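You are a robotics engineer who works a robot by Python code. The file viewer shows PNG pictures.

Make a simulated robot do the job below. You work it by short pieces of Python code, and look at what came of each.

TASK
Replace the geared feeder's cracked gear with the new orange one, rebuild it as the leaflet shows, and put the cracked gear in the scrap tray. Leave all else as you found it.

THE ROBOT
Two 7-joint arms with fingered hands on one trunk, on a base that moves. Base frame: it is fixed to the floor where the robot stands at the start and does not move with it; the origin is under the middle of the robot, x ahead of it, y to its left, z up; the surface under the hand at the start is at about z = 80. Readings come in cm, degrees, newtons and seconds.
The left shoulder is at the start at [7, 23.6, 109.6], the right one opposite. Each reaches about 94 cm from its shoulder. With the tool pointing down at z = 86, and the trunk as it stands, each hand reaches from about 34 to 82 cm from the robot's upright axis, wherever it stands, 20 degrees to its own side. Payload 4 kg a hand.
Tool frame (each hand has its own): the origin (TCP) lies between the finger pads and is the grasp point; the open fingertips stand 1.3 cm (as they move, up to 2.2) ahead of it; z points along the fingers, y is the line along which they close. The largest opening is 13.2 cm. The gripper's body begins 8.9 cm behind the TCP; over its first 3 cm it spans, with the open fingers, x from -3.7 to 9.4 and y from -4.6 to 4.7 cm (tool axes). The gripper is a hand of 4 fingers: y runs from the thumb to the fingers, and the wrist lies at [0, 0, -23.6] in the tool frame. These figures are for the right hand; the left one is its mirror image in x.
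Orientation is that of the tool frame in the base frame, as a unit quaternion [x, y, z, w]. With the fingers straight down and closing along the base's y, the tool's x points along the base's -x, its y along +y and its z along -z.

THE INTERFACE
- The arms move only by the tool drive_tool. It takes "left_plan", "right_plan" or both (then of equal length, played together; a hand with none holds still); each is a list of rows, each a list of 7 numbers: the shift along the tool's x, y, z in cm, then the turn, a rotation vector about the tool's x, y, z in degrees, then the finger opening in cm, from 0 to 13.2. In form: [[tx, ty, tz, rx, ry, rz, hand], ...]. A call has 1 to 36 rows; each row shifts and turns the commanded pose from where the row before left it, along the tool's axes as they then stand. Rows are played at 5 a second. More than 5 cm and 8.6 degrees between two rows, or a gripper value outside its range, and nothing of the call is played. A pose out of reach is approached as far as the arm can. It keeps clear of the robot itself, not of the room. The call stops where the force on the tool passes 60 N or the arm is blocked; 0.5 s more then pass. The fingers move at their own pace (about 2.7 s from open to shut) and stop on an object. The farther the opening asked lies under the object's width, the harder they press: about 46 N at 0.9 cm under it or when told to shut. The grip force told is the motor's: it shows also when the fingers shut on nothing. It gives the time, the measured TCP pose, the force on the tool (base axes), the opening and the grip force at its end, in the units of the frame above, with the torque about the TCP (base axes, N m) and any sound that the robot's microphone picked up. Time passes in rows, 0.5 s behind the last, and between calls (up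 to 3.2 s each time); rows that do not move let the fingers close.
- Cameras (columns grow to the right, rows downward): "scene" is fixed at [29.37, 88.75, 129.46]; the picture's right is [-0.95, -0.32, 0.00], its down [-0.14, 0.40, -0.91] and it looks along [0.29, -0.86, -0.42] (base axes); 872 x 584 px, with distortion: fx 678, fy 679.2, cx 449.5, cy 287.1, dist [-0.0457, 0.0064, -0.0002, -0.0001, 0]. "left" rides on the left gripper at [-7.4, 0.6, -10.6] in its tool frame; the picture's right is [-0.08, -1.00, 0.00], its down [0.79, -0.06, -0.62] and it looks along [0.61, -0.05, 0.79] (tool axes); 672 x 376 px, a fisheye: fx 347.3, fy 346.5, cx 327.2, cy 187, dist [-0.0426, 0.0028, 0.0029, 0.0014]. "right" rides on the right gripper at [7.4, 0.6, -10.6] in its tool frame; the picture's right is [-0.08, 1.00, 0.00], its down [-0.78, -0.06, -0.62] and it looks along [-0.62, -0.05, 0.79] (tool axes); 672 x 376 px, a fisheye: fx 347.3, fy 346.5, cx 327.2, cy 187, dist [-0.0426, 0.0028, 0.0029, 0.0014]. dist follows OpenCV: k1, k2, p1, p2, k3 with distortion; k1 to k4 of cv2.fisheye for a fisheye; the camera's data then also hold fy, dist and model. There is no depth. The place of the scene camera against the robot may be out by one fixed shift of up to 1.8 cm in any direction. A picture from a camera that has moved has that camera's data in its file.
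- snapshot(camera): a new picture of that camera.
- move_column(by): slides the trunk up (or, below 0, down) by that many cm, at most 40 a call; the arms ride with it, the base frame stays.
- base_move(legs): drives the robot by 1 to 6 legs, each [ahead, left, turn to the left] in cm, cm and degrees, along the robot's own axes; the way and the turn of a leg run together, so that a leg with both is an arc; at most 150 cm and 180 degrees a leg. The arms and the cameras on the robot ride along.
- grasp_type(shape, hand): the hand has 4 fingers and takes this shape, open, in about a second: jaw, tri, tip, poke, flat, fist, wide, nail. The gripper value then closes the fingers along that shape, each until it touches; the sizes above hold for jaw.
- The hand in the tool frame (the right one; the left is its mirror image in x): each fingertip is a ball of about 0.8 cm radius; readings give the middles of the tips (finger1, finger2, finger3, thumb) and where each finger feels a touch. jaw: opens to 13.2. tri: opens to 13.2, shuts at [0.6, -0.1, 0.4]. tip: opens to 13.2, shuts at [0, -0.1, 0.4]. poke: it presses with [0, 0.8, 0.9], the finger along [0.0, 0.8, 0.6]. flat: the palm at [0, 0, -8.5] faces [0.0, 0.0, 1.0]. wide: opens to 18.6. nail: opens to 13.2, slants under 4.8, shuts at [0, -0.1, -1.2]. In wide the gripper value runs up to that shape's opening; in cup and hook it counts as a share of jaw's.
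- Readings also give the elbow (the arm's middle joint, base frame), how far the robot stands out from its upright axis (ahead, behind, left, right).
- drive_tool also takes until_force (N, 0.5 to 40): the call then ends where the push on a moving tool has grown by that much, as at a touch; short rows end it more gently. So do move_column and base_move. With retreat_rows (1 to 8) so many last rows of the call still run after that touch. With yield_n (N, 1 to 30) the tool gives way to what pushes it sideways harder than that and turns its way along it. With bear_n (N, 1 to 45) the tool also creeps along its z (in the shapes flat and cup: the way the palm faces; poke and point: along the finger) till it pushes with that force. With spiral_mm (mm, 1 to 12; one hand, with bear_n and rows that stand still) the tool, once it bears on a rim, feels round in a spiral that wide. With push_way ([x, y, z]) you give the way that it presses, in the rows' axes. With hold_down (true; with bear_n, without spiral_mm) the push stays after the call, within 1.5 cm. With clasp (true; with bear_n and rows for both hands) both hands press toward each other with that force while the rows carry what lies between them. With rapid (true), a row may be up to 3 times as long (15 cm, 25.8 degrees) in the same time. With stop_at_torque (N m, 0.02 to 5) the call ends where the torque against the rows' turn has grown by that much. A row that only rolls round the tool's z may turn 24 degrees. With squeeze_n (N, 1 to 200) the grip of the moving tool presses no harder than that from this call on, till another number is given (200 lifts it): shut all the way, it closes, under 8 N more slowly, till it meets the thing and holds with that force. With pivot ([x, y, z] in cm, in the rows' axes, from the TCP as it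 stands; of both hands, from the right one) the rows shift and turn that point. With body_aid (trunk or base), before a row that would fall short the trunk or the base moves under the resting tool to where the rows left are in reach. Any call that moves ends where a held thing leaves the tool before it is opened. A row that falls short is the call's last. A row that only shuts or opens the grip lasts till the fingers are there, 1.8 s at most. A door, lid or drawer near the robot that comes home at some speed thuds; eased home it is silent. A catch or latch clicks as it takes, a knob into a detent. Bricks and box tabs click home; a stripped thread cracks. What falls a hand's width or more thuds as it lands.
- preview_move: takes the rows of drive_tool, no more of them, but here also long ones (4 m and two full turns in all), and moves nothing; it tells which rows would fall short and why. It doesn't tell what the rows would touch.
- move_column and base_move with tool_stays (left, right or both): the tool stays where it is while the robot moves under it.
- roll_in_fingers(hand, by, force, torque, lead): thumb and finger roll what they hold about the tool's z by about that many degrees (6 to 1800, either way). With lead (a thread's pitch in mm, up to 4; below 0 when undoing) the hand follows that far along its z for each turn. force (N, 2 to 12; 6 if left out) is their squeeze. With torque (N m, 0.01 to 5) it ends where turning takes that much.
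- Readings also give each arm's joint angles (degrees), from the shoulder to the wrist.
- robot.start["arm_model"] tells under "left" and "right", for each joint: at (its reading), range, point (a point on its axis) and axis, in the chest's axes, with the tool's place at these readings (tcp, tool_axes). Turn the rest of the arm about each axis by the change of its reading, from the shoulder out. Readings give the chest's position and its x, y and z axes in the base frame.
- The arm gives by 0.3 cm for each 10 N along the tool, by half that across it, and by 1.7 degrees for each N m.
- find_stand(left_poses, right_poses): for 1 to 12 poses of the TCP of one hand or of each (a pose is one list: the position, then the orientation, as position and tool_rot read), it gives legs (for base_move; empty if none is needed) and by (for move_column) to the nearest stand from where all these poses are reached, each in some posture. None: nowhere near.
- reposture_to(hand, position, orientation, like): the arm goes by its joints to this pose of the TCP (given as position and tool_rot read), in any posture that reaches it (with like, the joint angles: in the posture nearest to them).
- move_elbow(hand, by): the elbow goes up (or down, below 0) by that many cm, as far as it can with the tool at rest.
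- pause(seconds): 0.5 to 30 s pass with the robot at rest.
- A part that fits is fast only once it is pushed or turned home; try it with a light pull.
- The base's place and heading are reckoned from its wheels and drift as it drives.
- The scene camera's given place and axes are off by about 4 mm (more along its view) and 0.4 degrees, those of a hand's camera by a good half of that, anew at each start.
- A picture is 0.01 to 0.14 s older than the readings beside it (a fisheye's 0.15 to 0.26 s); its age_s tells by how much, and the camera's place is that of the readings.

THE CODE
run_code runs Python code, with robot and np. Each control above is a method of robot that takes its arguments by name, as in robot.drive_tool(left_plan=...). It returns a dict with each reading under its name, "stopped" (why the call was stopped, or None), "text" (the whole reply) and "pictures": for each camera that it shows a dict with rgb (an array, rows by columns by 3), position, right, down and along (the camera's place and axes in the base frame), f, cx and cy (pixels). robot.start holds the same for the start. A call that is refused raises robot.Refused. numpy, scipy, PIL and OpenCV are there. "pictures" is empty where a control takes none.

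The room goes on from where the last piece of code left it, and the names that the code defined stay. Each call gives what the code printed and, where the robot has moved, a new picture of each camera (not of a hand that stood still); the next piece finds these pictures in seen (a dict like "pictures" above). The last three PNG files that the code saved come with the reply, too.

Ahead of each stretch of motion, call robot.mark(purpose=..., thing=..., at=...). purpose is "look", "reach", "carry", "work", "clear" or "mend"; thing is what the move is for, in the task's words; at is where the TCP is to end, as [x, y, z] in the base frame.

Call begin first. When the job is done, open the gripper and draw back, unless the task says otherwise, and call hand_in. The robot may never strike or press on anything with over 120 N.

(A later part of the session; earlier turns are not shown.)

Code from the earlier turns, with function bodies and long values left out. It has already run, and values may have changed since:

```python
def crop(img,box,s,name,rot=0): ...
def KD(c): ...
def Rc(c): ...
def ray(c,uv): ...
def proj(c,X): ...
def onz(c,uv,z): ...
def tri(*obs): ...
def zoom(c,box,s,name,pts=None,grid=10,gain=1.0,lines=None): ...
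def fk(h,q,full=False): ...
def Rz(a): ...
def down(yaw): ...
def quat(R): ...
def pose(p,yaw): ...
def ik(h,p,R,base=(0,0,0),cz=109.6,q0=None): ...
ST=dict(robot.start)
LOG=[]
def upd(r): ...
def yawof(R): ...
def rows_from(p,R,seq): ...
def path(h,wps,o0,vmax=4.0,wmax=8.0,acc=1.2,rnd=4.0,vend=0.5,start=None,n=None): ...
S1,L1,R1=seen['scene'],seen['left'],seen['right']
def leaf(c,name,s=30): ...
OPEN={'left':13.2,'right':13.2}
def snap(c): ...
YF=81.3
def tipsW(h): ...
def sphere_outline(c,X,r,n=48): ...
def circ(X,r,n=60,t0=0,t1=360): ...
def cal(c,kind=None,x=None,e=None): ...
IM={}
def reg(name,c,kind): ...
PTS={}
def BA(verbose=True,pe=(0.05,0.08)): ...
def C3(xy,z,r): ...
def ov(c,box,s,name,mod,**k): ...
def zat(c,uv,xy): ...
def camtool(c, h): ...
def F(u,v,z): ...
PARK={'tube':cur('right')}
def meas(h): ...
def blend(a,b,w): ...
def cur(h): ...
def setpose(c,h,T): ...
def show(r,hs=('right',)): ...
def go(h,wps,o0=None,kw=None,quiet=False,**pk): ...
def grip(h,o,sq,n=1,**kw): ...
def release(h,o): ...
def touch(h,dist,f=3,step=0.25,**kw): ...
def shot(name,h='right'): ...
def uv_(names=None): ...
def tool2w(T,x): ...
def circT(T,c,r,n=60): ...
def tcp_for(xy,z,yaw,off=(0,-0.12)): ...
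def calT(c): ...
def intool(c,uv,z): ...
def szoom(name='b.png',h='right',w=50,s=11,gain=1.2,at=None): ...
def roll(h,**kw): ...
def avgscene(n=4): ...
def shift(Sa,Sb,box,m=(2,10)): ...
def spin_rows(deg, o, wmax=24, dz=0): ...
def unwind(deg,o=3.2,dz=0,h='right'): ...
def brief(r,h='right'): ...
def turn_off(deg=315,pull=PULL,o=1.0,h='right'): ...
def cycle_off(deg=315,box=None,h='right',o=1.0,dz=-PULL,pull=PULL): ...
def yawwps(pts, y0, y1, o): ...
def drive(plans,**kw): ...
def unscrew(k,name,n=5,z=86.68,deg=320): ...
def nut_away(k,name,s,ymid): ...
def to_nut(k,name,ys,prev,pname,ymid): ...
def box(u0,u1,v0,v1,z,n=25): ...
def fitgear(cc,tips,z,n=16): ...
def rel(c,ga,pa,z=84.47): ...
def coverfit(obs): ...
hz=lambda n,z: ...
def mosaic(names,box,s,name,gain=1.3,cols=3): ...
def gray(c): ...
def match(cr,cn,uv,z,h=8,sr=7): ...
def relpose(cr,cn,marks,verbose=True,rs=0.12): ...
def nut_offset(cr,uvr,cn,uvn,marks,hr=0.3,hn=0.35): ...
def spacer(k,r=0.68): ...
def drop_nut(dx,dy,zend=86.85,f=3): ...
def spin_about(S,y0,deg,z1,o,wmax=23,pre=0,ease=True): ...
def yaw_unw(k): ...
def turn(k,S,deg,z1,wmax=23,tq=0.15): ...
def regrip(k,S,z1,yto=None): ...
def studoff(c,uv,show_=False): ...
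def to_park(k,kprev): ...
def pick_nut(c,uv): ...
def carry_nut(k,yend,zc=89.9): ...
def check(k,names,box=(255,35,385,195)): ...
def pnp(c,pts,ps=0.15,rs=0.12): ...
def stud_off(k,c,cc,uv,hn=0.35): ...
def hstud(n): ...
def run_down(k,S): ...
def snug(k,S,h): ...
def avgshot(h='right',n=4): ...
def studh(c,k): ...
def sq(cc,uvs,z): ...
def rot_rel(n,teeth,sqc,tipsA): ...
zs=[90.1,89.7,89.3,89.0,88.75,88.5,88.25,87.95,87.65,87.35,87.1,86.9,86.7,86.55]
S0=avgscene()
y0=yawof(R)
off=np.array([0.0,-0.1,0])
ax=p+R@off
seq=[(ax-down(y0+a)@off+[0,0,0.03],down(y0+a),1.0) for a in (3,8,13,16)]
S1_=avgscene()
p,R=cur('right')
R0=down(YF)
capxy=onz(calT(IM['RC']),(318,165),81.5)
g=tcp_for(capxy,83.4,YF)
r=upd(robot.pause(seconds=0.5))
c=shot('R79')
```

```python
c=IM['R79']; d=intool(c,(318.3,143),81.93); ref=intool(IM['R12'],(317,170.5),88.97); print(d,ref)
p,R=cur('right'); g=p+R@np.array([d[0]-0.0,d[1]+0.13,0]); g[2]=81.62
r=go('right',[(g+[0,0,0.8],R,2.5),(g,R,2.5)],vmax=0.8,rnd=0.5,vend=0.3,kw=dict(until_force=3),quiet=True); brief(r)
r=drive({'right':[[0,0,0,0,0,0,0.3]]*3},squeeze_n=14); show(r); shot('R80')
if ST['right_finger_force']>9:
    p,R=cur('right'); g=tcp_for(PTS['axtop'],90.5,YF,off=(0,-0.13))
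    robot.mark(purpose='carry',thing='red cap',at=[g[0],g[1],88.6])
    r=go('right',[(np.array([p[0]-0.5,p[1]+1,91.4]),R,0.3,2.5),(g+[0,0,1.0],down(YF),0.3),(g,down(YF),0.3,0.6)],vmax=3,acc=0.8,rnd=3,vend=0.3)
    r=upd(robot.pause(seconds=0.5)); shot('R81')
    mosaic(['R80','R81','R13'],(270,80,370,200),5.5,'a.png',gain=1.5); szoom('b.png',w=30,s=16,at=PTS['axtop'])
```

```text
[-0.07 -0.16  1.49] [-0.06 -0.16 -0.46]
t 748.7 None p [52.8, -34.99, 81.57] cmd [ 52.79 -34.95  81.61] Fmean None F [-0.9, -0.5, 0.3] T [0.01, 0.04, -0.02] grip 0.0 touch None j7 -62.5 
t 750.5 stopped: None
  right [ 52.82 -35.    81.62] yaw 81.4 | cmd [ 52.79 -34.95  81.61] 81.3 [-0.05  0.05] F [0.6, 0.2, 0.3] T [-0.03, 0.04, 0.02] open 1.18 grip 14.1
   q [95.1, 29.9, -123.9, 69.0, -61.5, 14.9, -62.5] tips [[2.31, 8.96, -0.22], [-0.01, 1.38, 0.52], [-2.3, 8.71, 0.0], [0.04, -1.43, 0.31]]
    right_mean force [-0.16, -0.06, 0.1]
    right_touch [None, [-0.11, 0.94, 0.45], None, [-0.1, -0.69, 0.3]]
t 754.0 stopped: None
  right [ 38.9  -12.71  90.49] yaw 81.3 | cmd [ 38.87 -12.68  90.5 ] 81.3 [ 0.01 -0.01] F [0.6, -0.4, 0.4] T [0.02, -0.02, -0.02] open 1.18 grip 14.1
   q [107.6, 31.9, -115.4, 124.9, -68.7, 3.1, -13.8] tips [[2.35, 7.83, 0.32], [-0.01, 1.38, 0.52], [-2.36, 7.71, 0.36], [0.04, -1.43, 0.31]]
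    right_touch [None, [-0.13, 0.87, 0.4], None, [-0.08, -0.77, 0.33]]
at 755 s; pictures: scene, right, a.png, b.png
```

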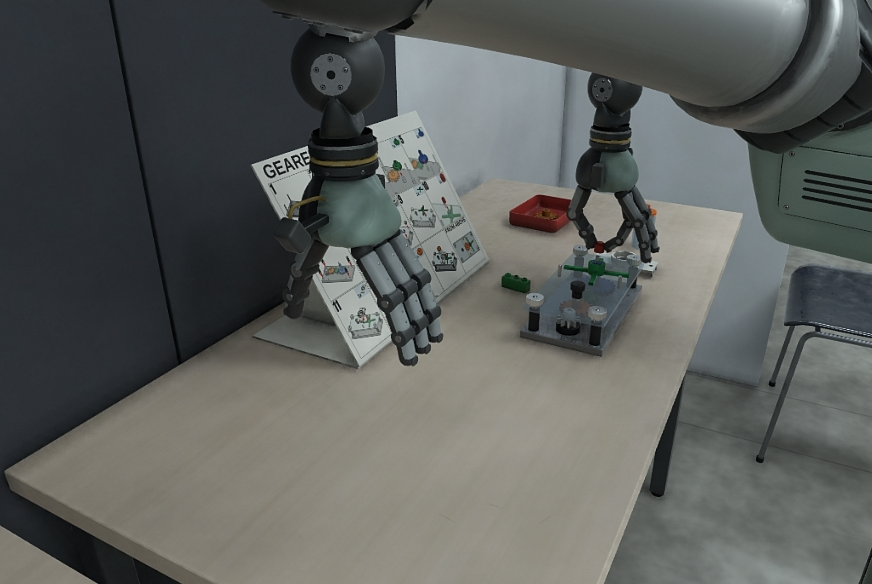

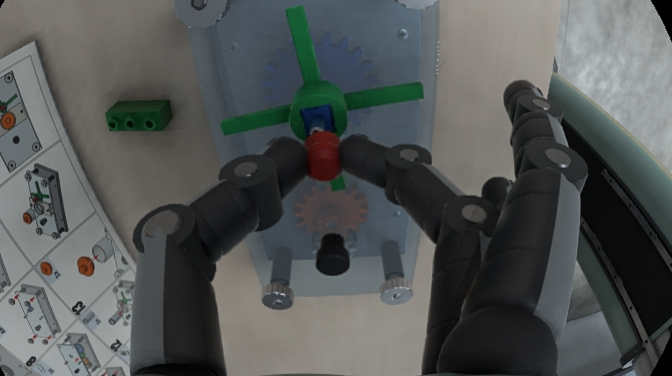

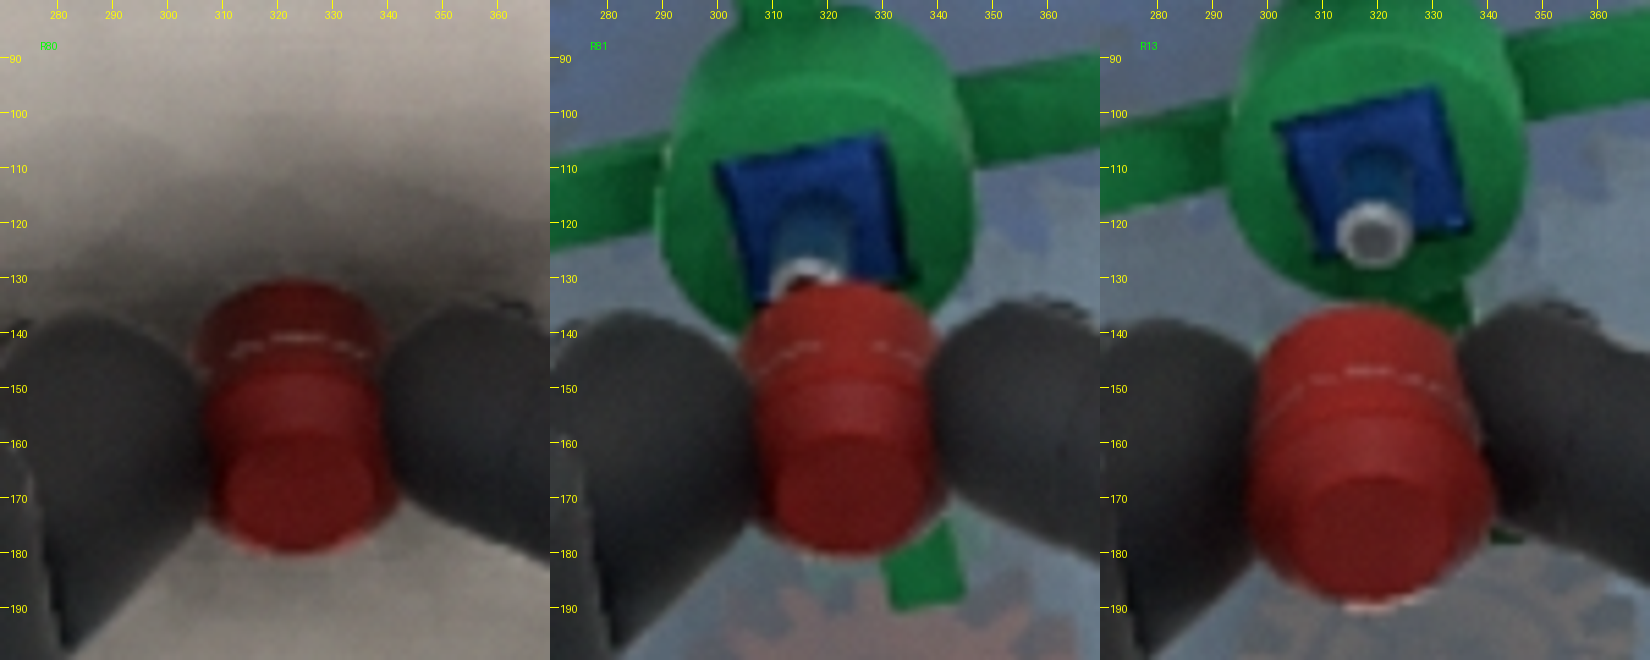

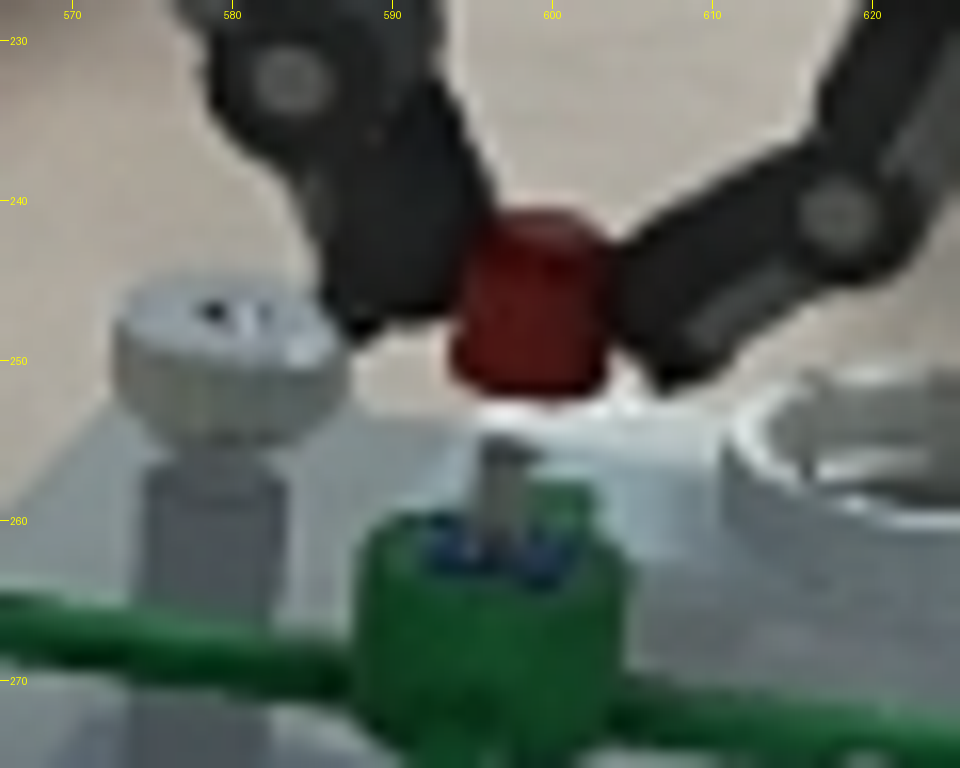

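```python
c=IM['R81']; z0=c['tool'][0][2]
ax=intool(c,(316.3,132.5),88.2); hubc=intool(c,(317.7,120.5),86.95); top=intool(c,(323.2,169),z0+0.31); edge=intool(c,(322.3,130.5),z0-1.61)
rad=np.linalg.norm(intool(c,(340.5,146),z0-1.61)-intool(c,(304.3,146),z0-1.61))/2
print(ax,hubc,top,edge,rad, 'ref edge',intool(IM['R12'],(316.5,131),88.97-1.92),intool(IM['R12'],(317,170.5),88.97))
```

```text
[-0.02 -0.26  2.32] [-0.08 -0.24  3.57] [-0.12  0.06 -0.31] [0.44 0.04 1.61] 0.7503678655392384 ref edge [ 0.52 -0.18  1.46] [-0.06 -0.16 -0.46]
at 755 s; pictures: none, as the robot has not moved
```

```python
p,R=cur('right'); g=p+R@np.array([0.08,-0.31,0])
robot.mark(purpose='work',thing='red cap',at=[g[0],g[1],88.6])
zs=[90.35,90.15,89.95,89.75,89.55,89.35,89.15,88.95,88.75,88.55]
r=drive({'right':rows_from(p,R,[(np.array([g[0],g[1],z]),R,0.3) for z in zs])},until_force=3); brief(r)
r=upd(robot.pause(seconds=0.5)); brief(r); c=shot('R82')
mosaic(['R82','R12'],(270,80,370,200),5.5,'a.png',gain=1.5); szoom('b.png',w=30,s=16,at=PTS['axtop'])
```

```text
t 756.3 stopped in row 6 (right hand): the force on the tool changed by as much as was asked; the commanded pose now lies on the row's line, as far along as the tool got p [39.15, -12.81, 89.7] cmd [ 39.16 -12.8   89.71] Fmean None F [0.3, -0.7, -0.6] T [0.01, -0.04, -0.01] grip 14.2 touch [None, [-0.13, 0.91, 0.32], None, [-0.03, -0.73, 0.35]] j7 -14.8 
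t 756.8 None p [39.13, -12.82, 89.69] cmd [ 39.16 -12.8   89.71] Fmean [0.08, -0.35, 1.08] F [0.3, 0.6, 1.2] T [0.02, 0.01, 0.01] grip 14.5 touch [None, [-0.18, 0.9, 0.45], None, [-0.04, -0.71, 0.19]] j7 -14.8
at 757 s; pictures: scene, right, a.png, b.png
```

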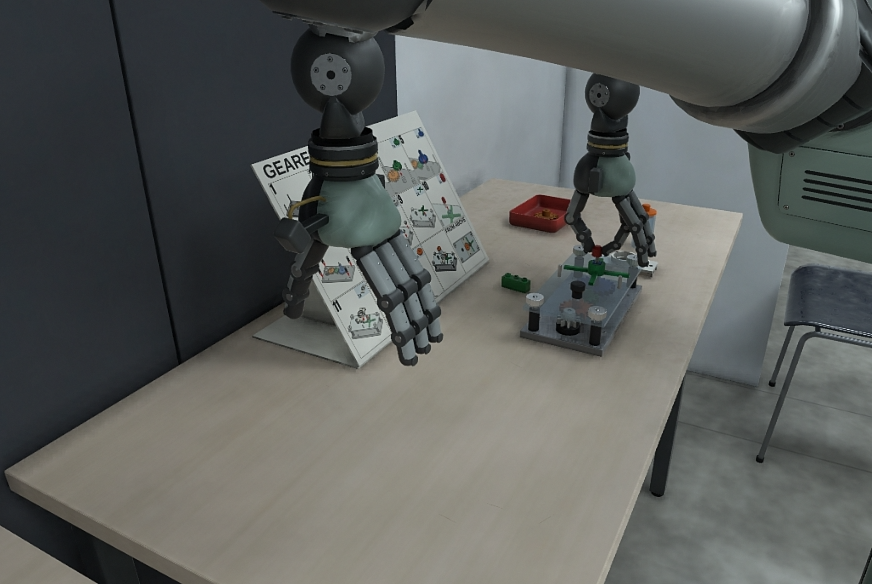

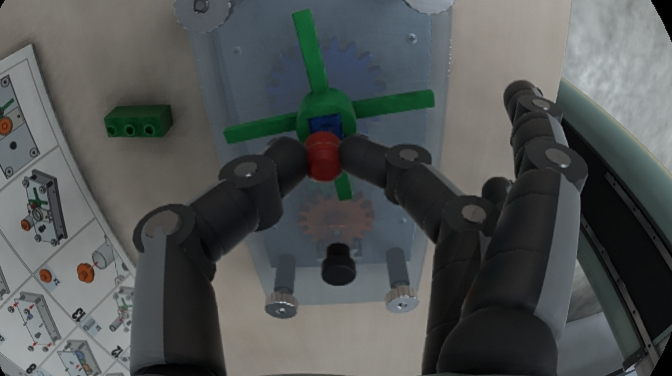

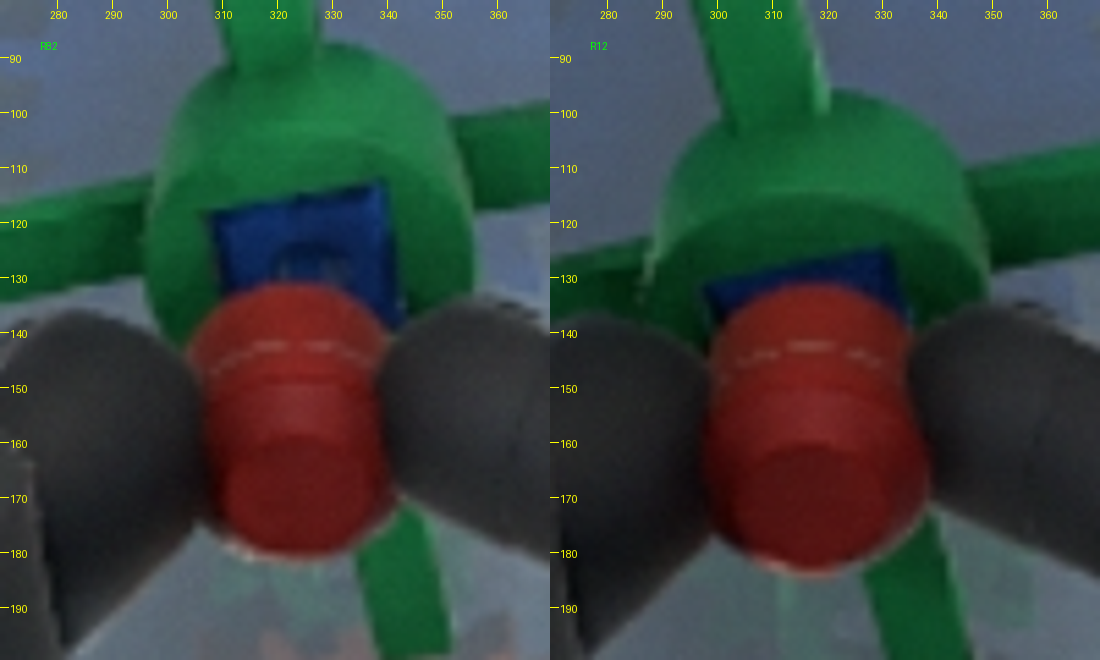

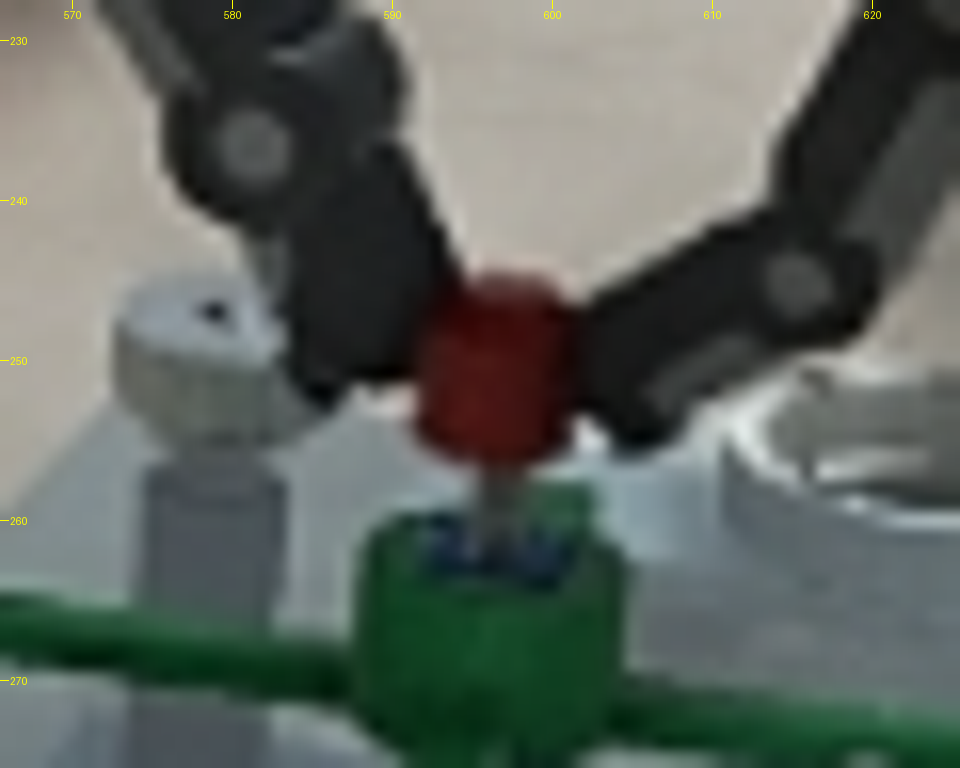

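```python
c=IM['R82']; z0=c['tool'][0][2]
h2=intool(c,(325.4,128.5),86.95); h1=intool(IM['R81'],((299.5+336.5)/2,(109.3+130.5)/2),86.95)
e2=intool(c,(322.3,131),z0-1.61); t2=intool(c,(323,169.3),z0+0.31)
h0=intool(IM['R12'],(297,131.5),86.95); h0b=intool(IM['R12'],(331.5,124.7),86.95); hh=intool(c,(307.5,118),86.95); hhb=intool(c,(339.5,112),86.95)
print(h2,h1,e2,t2); 
dd=((hh+hhb)/2-(h0+h0b)/2)-(e2-intool(IM['R12'],(316.5,131),88.97-1.92)); print('needed by the seated picture',dd)
```

```text
[-0.1   0.12  2.77] [-0.05 -0.22  3.57] [0.42 0.04 1.61] [-0.13  0.05 -0.31]
needed by the seated picture [0.07 0.14 1.06]
at 757 s; pictures: none, as the robot has not moved
```

```python
p,R=cur('right'); g=p+R@np.array([0.05,0.13,0])
zs=[89.73,89.6,89.45,89.3,89.15,89.0,88.85,88.7,88.55]
r=drive({'right':rows_from(p,R,[(np.array([g[0],g[1],z]),R,0.3) for z in zs])},until_force=5); brief(r)
r=upd(robot.pause(seconds=0.5)); brief(r); c=shot('R83')
mosaic(['R83','R12'],(270,80,370,200),5.5,'a.png',gain=1.5); szoom('b.png',w=30,s=16,at=PTS['axtop'])
```

```text
t 759.2 stopped in row 9 (right hand): the force on the tool changed by as much as was asked; the commanded pose now lies on the row's line, as far along as the tool got p [38.99, -12.81, 89.03] cmd [ 39.02 -12.83  89.03] Fmean None F [-0.6, -1.0, 0.3] T [0.01, 0.01, 0.01] grip 13.8 touch [None, [-0.04, 0.84, 0.41], None, [-0.08, -0.63, 0.25]] j7 -15.1 
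t 759.7 None p [38.98, -12.79, 89.02] cmd [ 39.02 -12.83  89.03] Fmean [-0.33, -2.31, 1.51] F [-0.5, -2.8, 1.2] T [-0.02, 0.01, -0.01] grip 14.2 touch [None, [-0.18, 0.78, 0.39], None, [-0.12, -0.71, 0.31]] j7 -14.9
at 760 s; pictures: scene, right, a.png, b.png
```

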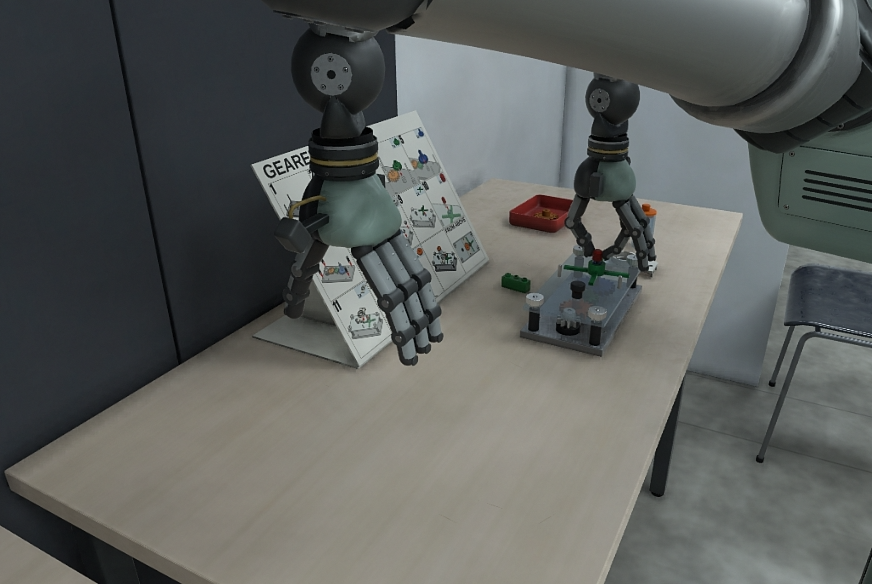

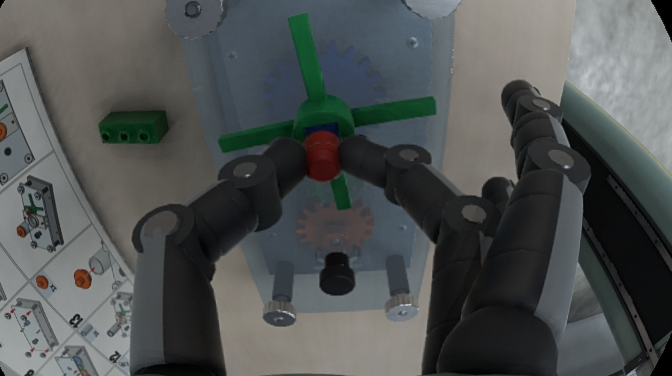

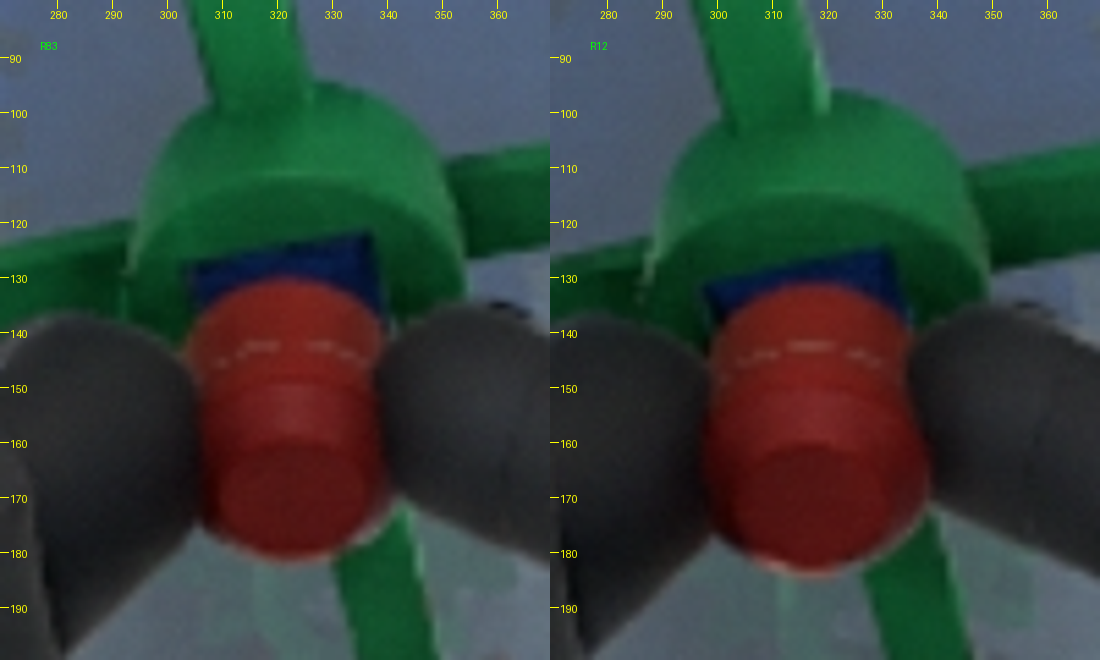

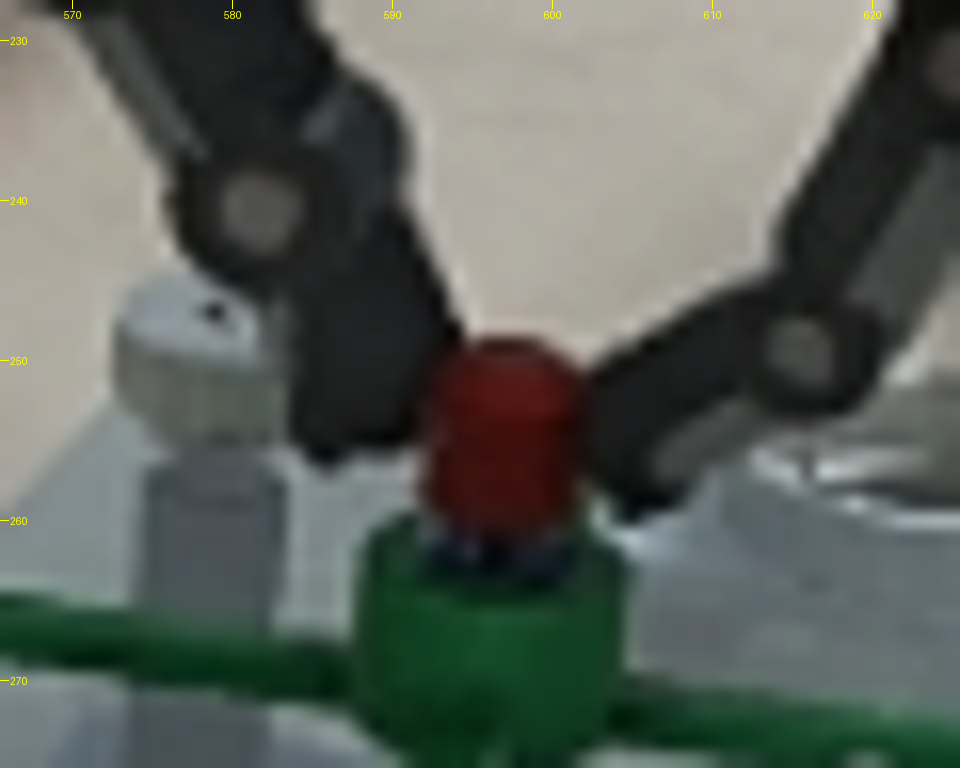

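```python
rows=[[0.05,0,0,0,0,0,0.3]]+[[0,0,0.1,0,0,0,0.3]]*8
r=drive({'right':rows},until_force=15,squeeze_n=22); brief(r)
r=upd(robot.pause(seconds=0.5)); brief(r); c=shot('R84')
mosaic(['R84','R12'],(270,80,370,200),5.5,'a.png',gain=1.5)
IM['Sc']=avgscene(); IM['S1']=S1 if isinstance(S1,dict) else {'rgb':S1}
mosaic(['Sc','S1'],(575,235,620,280),16,'b.png',gain=1.3)
```

```text
t 761.7 None p [39.1, -12.95, 88.59] cmd [ 39.03 -12.89  88.29] Fmean None F [-1.6, -3.0, 13.8] T [0.05, 0.04, 0.03] grip 22.0 touch [None, [-0.15, 0.9, 0.33], None, [-0.1, -0.67, 0.26]] j7 -15.5 snap
t 762.2 None p [39.1, -12.95, 88.59] cmd [ 39.03 -12.89  88.29] Fmean [-2.52, -2.73, 14.04] F [-2.9, -2.5, 14.1] T [0.01, 0.07, 0.01] grip 22.3 touch [None, [-0.07, 0.79, 0.33], None, [-0.13, -0.75, 0.27]] j7 -15.5
at 762 s; pictures: scene, right, a.png, b.png
```

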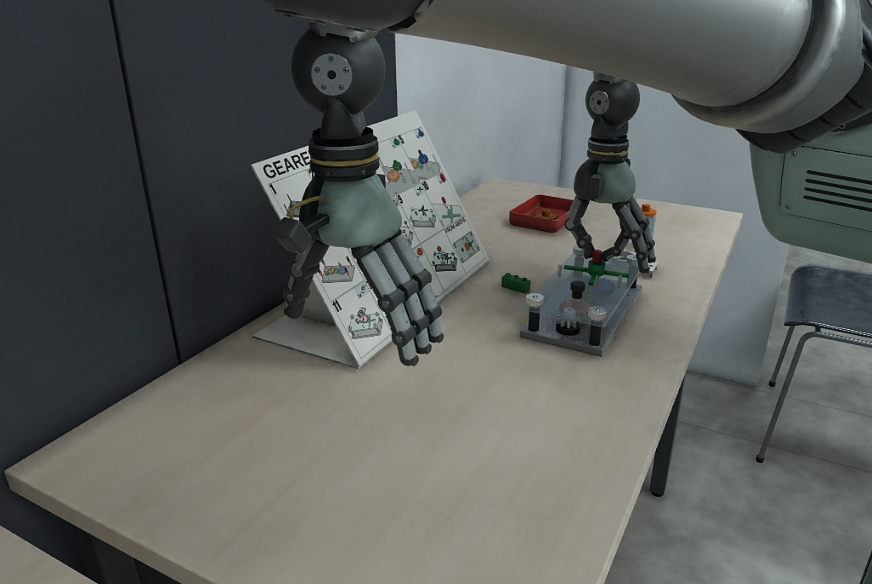

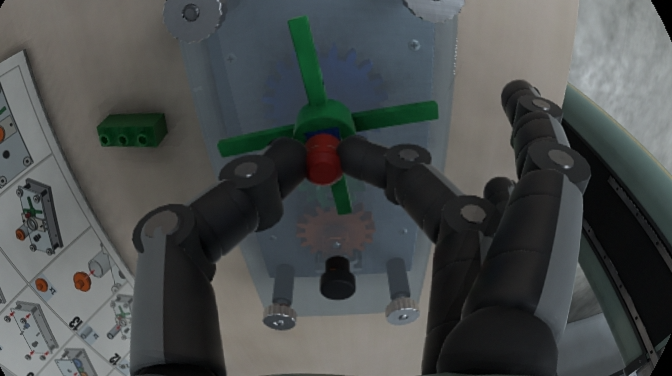

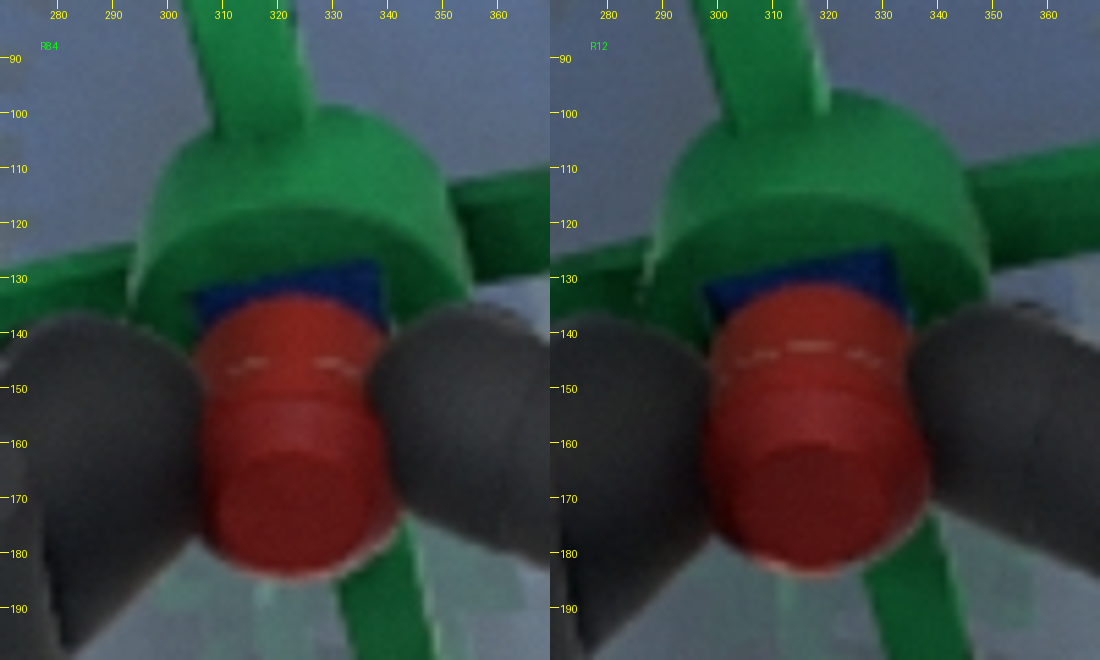

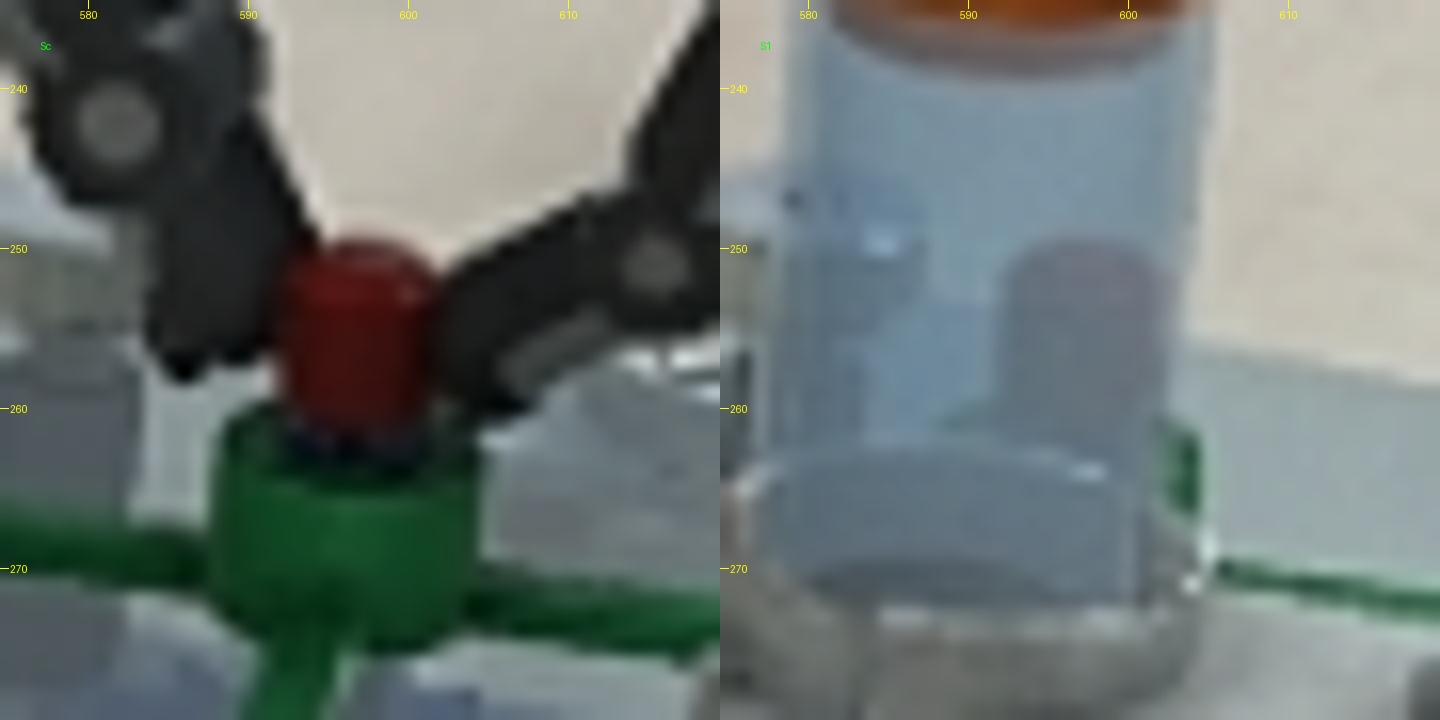

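```python
r=drive({'right':[[0.04,0,-0.2,0,0,0,0.3],[0.03,0,-0.17,0,0,0,0.3],[0,0,-0.08,0,0,0,0.3]]+[[0,0,0,0,0,0,0.3]]*3}); brief(r)
for i in range(3):
    fz=r['right_mean force'][2]
    if fz<-1.8 or r.get('heard'): break
    r=drive({'right':[[0,0,-min(0.1,(fz+2.6)*0.03),0,0,0,0.3]]+[[0,0,0,0,0,0,0.3]]*3}); brief(r)
IM['Sd']=avgscene(); mosaic(['Sd','S1'],(575,235,620,280),16,'b.png',gain=1.3)
```

```text
t 763.4 None p [38.96, -12.95, 88.77] cmd [ 39.01 -12.96  88.75] Fmean [0.37, -0.77, 4.6] F [1.0, -1.0, 4.6] T [0.02, 0.04, -0.02] grip 22.4 touch [None, [-0.04, 0.83, 0.37], None, [-0.12, -0.64, 0.3]] j7 -15.4 
t 764.3 None p [38.97, -12.94, 88.78] cmd [ 39.   -12.95  88.83] Fmean [-0.62, -0.87, 4.39] F [-0.7, -0.9, 4.6] T [0.01, 0.08, -0.01] grip 21.9 touch [None, [-0.19, 0.79, 0.38], None, [-0.15, -0.76, 0.21]] j7 -15.4 
t 765.2 None p [38.95, -12.95, 88.8] cmd [ 38.99 -12.95  88.91] Fmean [1.1, -0.49, 2.18] F [1.2, -0.3, 1.9] T [0.02, 0.01, -0.01] grip 21.6 touch [None, [-0.11, 0.83, 0.44], None, [-0.1, -0.68, 0.24]] j7 -15.3 
t 766.1 None p [39.06, -12.96, 88.88] cmd [ 39.   -12.95  88.99] Fmean [0.03, -0.05, -0.38] F [-0.5, -1.2, 0.0] T [0.01, 0.03, -0.04] grip 22.0 touch [None, [-0.1, 0.83, 0.4], None, [-0.09, -0.71, 0.3]] j7 -15.3
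at 766 s; pictures: scene, b.png
```

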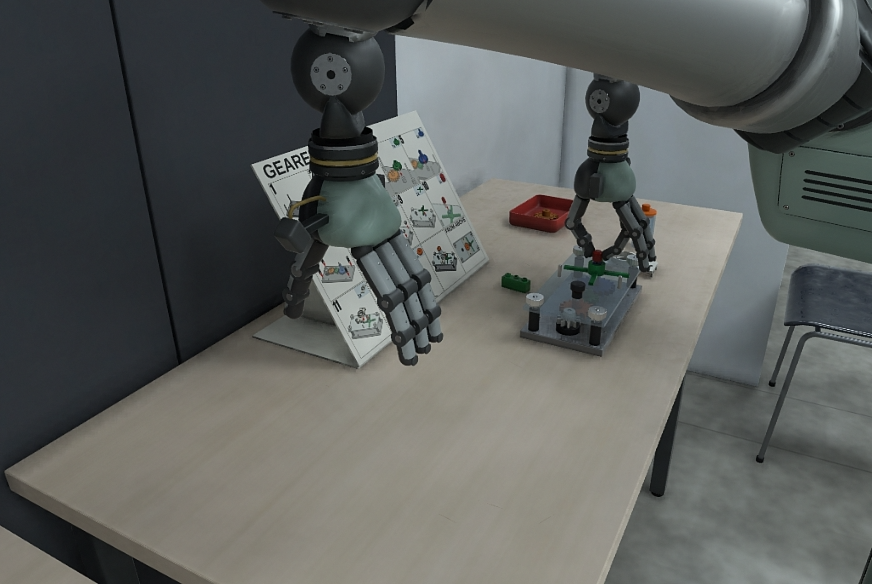

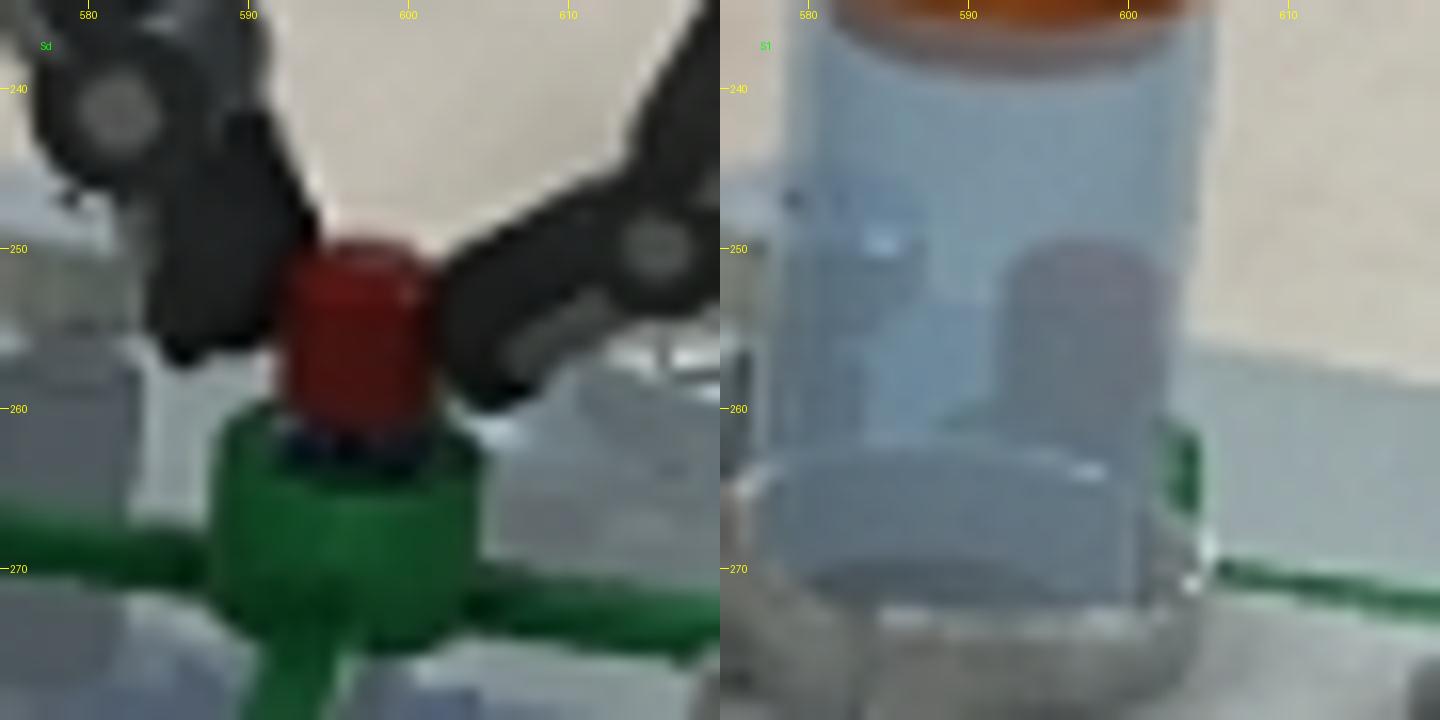

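```python
r=drive({'right':[[0,0,-0.11,0,0,0,0.3]]+[[0,0,0,0,0,0,0.3]]*3}); brief(r)
IM['Sd']=avgscene()
ok=r['right_mean force'][2]<-1.5 and not r.get('heard'); print('holds',ok)
if ok:
    p,R=cur('right'); P0,R0=PARK['bridge']; R0=down(yawof(R0))
    robot.mark(purpose='clear',thing='red cap',at=[p[0],p[1],93])
    r=drive({'right':[[0,0,0,0,0,0,2.8]]}); brief(r); shot('R85')
    r=go('right',[(p+[0,0,3.5],R,3.2),(np.array([37.0,-22,93.0]),R0,8)],vmax=3,acc=1.2,rnd=2.5,vend=1.2,quiet=True); brief(r)
    robot.mark(purpose='reach',thing='white bridge',at=list(P0))
    r=upd(robot.grasp_type(shape='jaw',hand='right')); OPEN['right']=13.2
    r=go('right',[(P0+[0,0,9],R0,13.0),(P0+[0,0,2.2],R0,12.8,1.5)],vmax=2.5,acc=0.9,rnd=3,vend=0.4)
    r=upd(robot.pause(seconds=0.5)); shot('R86')
    IM['Se']=avgscene(); mosaic(['Sd','Se','S1'],(575,235,620,280),12,'b.png',gain=1.3)
    for n in ['R5','R6','R7','R8','R9','RB']: print(n,np.round(IM[n]['tool'][0],2),round(yawof(IM[n]['tool'][1]),1),IM[n]['tips'].tolist())
    mosaic(['R7','R8','R9','RB','R86'],(130,30,530,260),1.4,'a.png',gain=1.2)
```

```text
t 767.0 None p [39.06, -12.96, 88.92] cmd [ 39.01 -12.96  89.07] Fmean [-1.0, -0.46, -3.38] F [-1.8, -0.4, -3.3] T [0.02, 0.04, -0.02] grip 21.7 touch [None, [-0.05, 0.79, 0.44], None, [-0.07, -0.69, 0.34]] j7 -15.3 
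holds True
t 768.7 None p [39.04, -12.9, 88.99] cmd [ 39.01 -12.96  89.07] Fmean [-0.18, -0.09, -0.87] F [-0.5, -1.0, 0.6] T [0.01, 0.01, -0.03] grip 0.0 touch None j7 -15.2 
t 770.6 None p [37.14, -22.01, 92.89] cmd [ 37.02 -22.    92.98] Fmean None F [-0.1, -0.1, -0.9] T [-0.01, 0.01, -0.04] grip 0.0 touch None j7 -29.4 
t 773.8 stopped: None
  right [ 35.62 -28.91  83.59] yaw 81.3 | cmd [ 35.65 -28.88  83.72] 81.5 [ 0.01 -0.01] F [0.0, -0.3, 0.4] T [0.02, -0.03, 0.0] open 12.9 grip 0.0
   q [103.2, 53.7, -125.4, 115.4, -64.2, -3.4, -45.6] tips [[2.33, 7.19, 0.59], [0.0, 7.22, 0.5], [-2.27, 7.16, 0.59], [-0.03, -7.45, 0.36]]
Traceback (most recent call last):
  File "code157", line 14, in <module>
    for n in ['R5','R6','R7','R8','R9','RB']: print(n,np.round(IM[n]['tool'][0],2),round(yawof(IM[n]['tool'][1]),1),IM[n]['tips'].tolist())
                                                               ~~~~~^^^^^^^^
KeyError: 'tool'
at 774 s; pictures: scene, right, b.png
```

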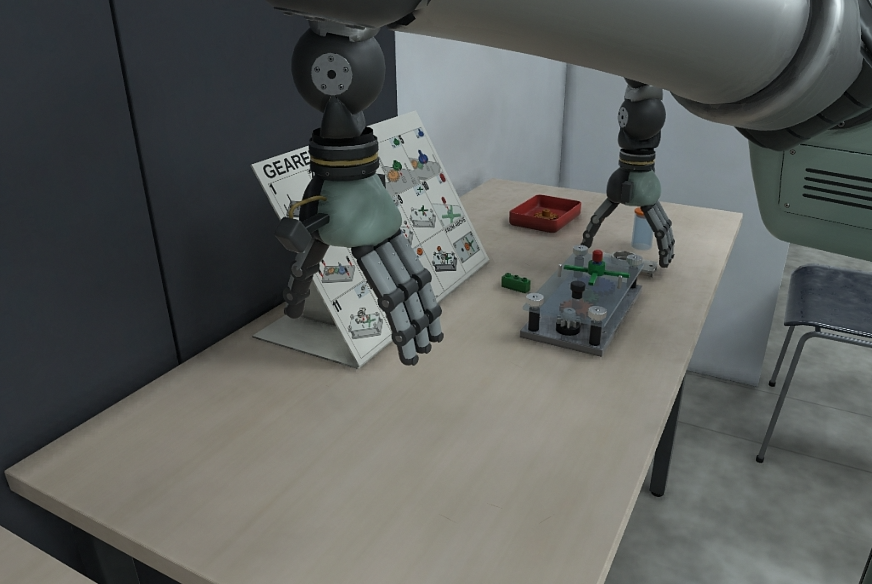

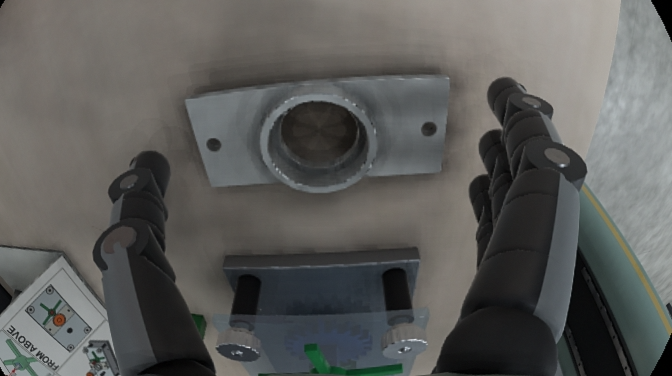

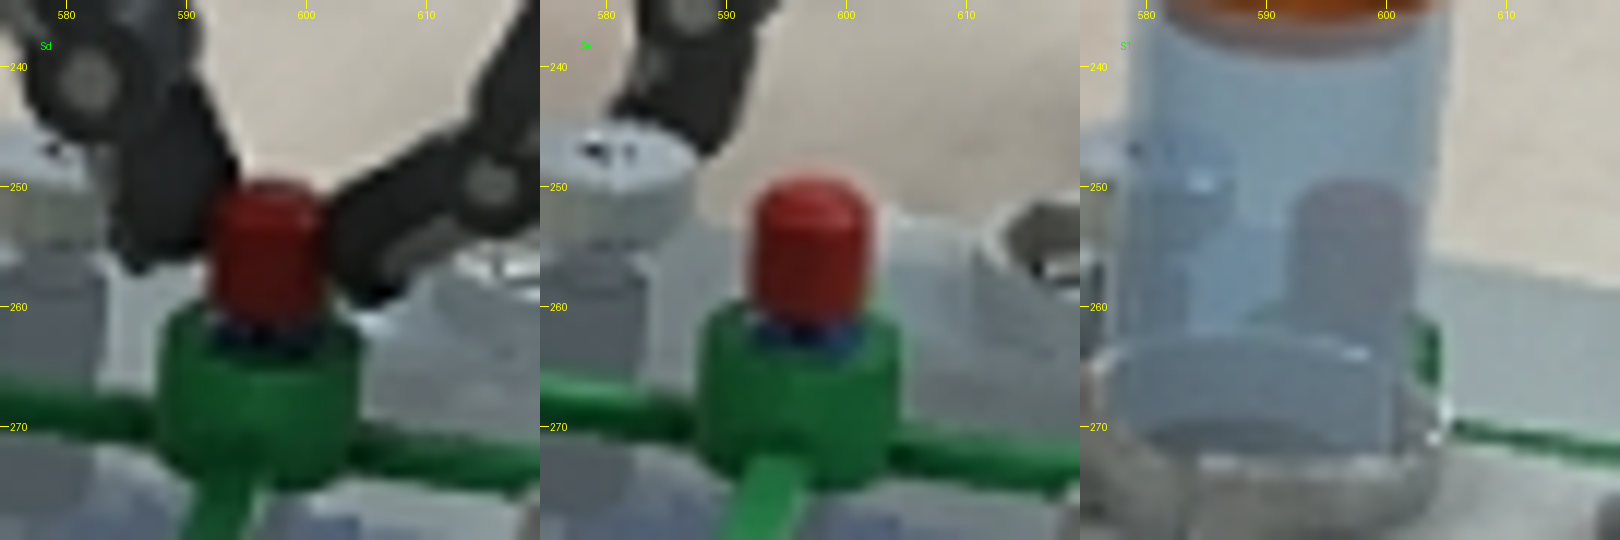

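```python
for n in ['R6','R7','R8','R9','RB','R10']:
    c=IM[n]; T=c.get('tool') or camtool(c,'right'); print(n,'tool' in c,np.round(T[0],2),round(yawof(T[1]),1),c.get('tips'))
mosaic(['R7','R8','R9','R86'],(130,30,540,260),2,'a.png',gain=1.2,cols=2)
c=IM['R86']
hF=intool(c,(213.7,144.7),81.4); hN=intool(c,(428.7,128.8),81.4); print(hF,hN,np.linalg.norm(hF-hN))
```

```text
R6 True [39.44 -8.84 89.94] 81.6 None
R7 True [39.46 -8.73 86.72] 81.1 None
R8 True [39.44 -8.8  89.56] 81.0 None
R9 False [ 35.37 -28.7   81.68] 81.5 None
RB False [ 35.47 -28.78  81.54] 81.6 None
R10 True [ 38.72 -12.69  92.94] 81.2 None
[-0.2  -4.96  2.29] [-0.08  4.64  2.28] 9.603548135019556
at 774 s; pictures: a.png
```

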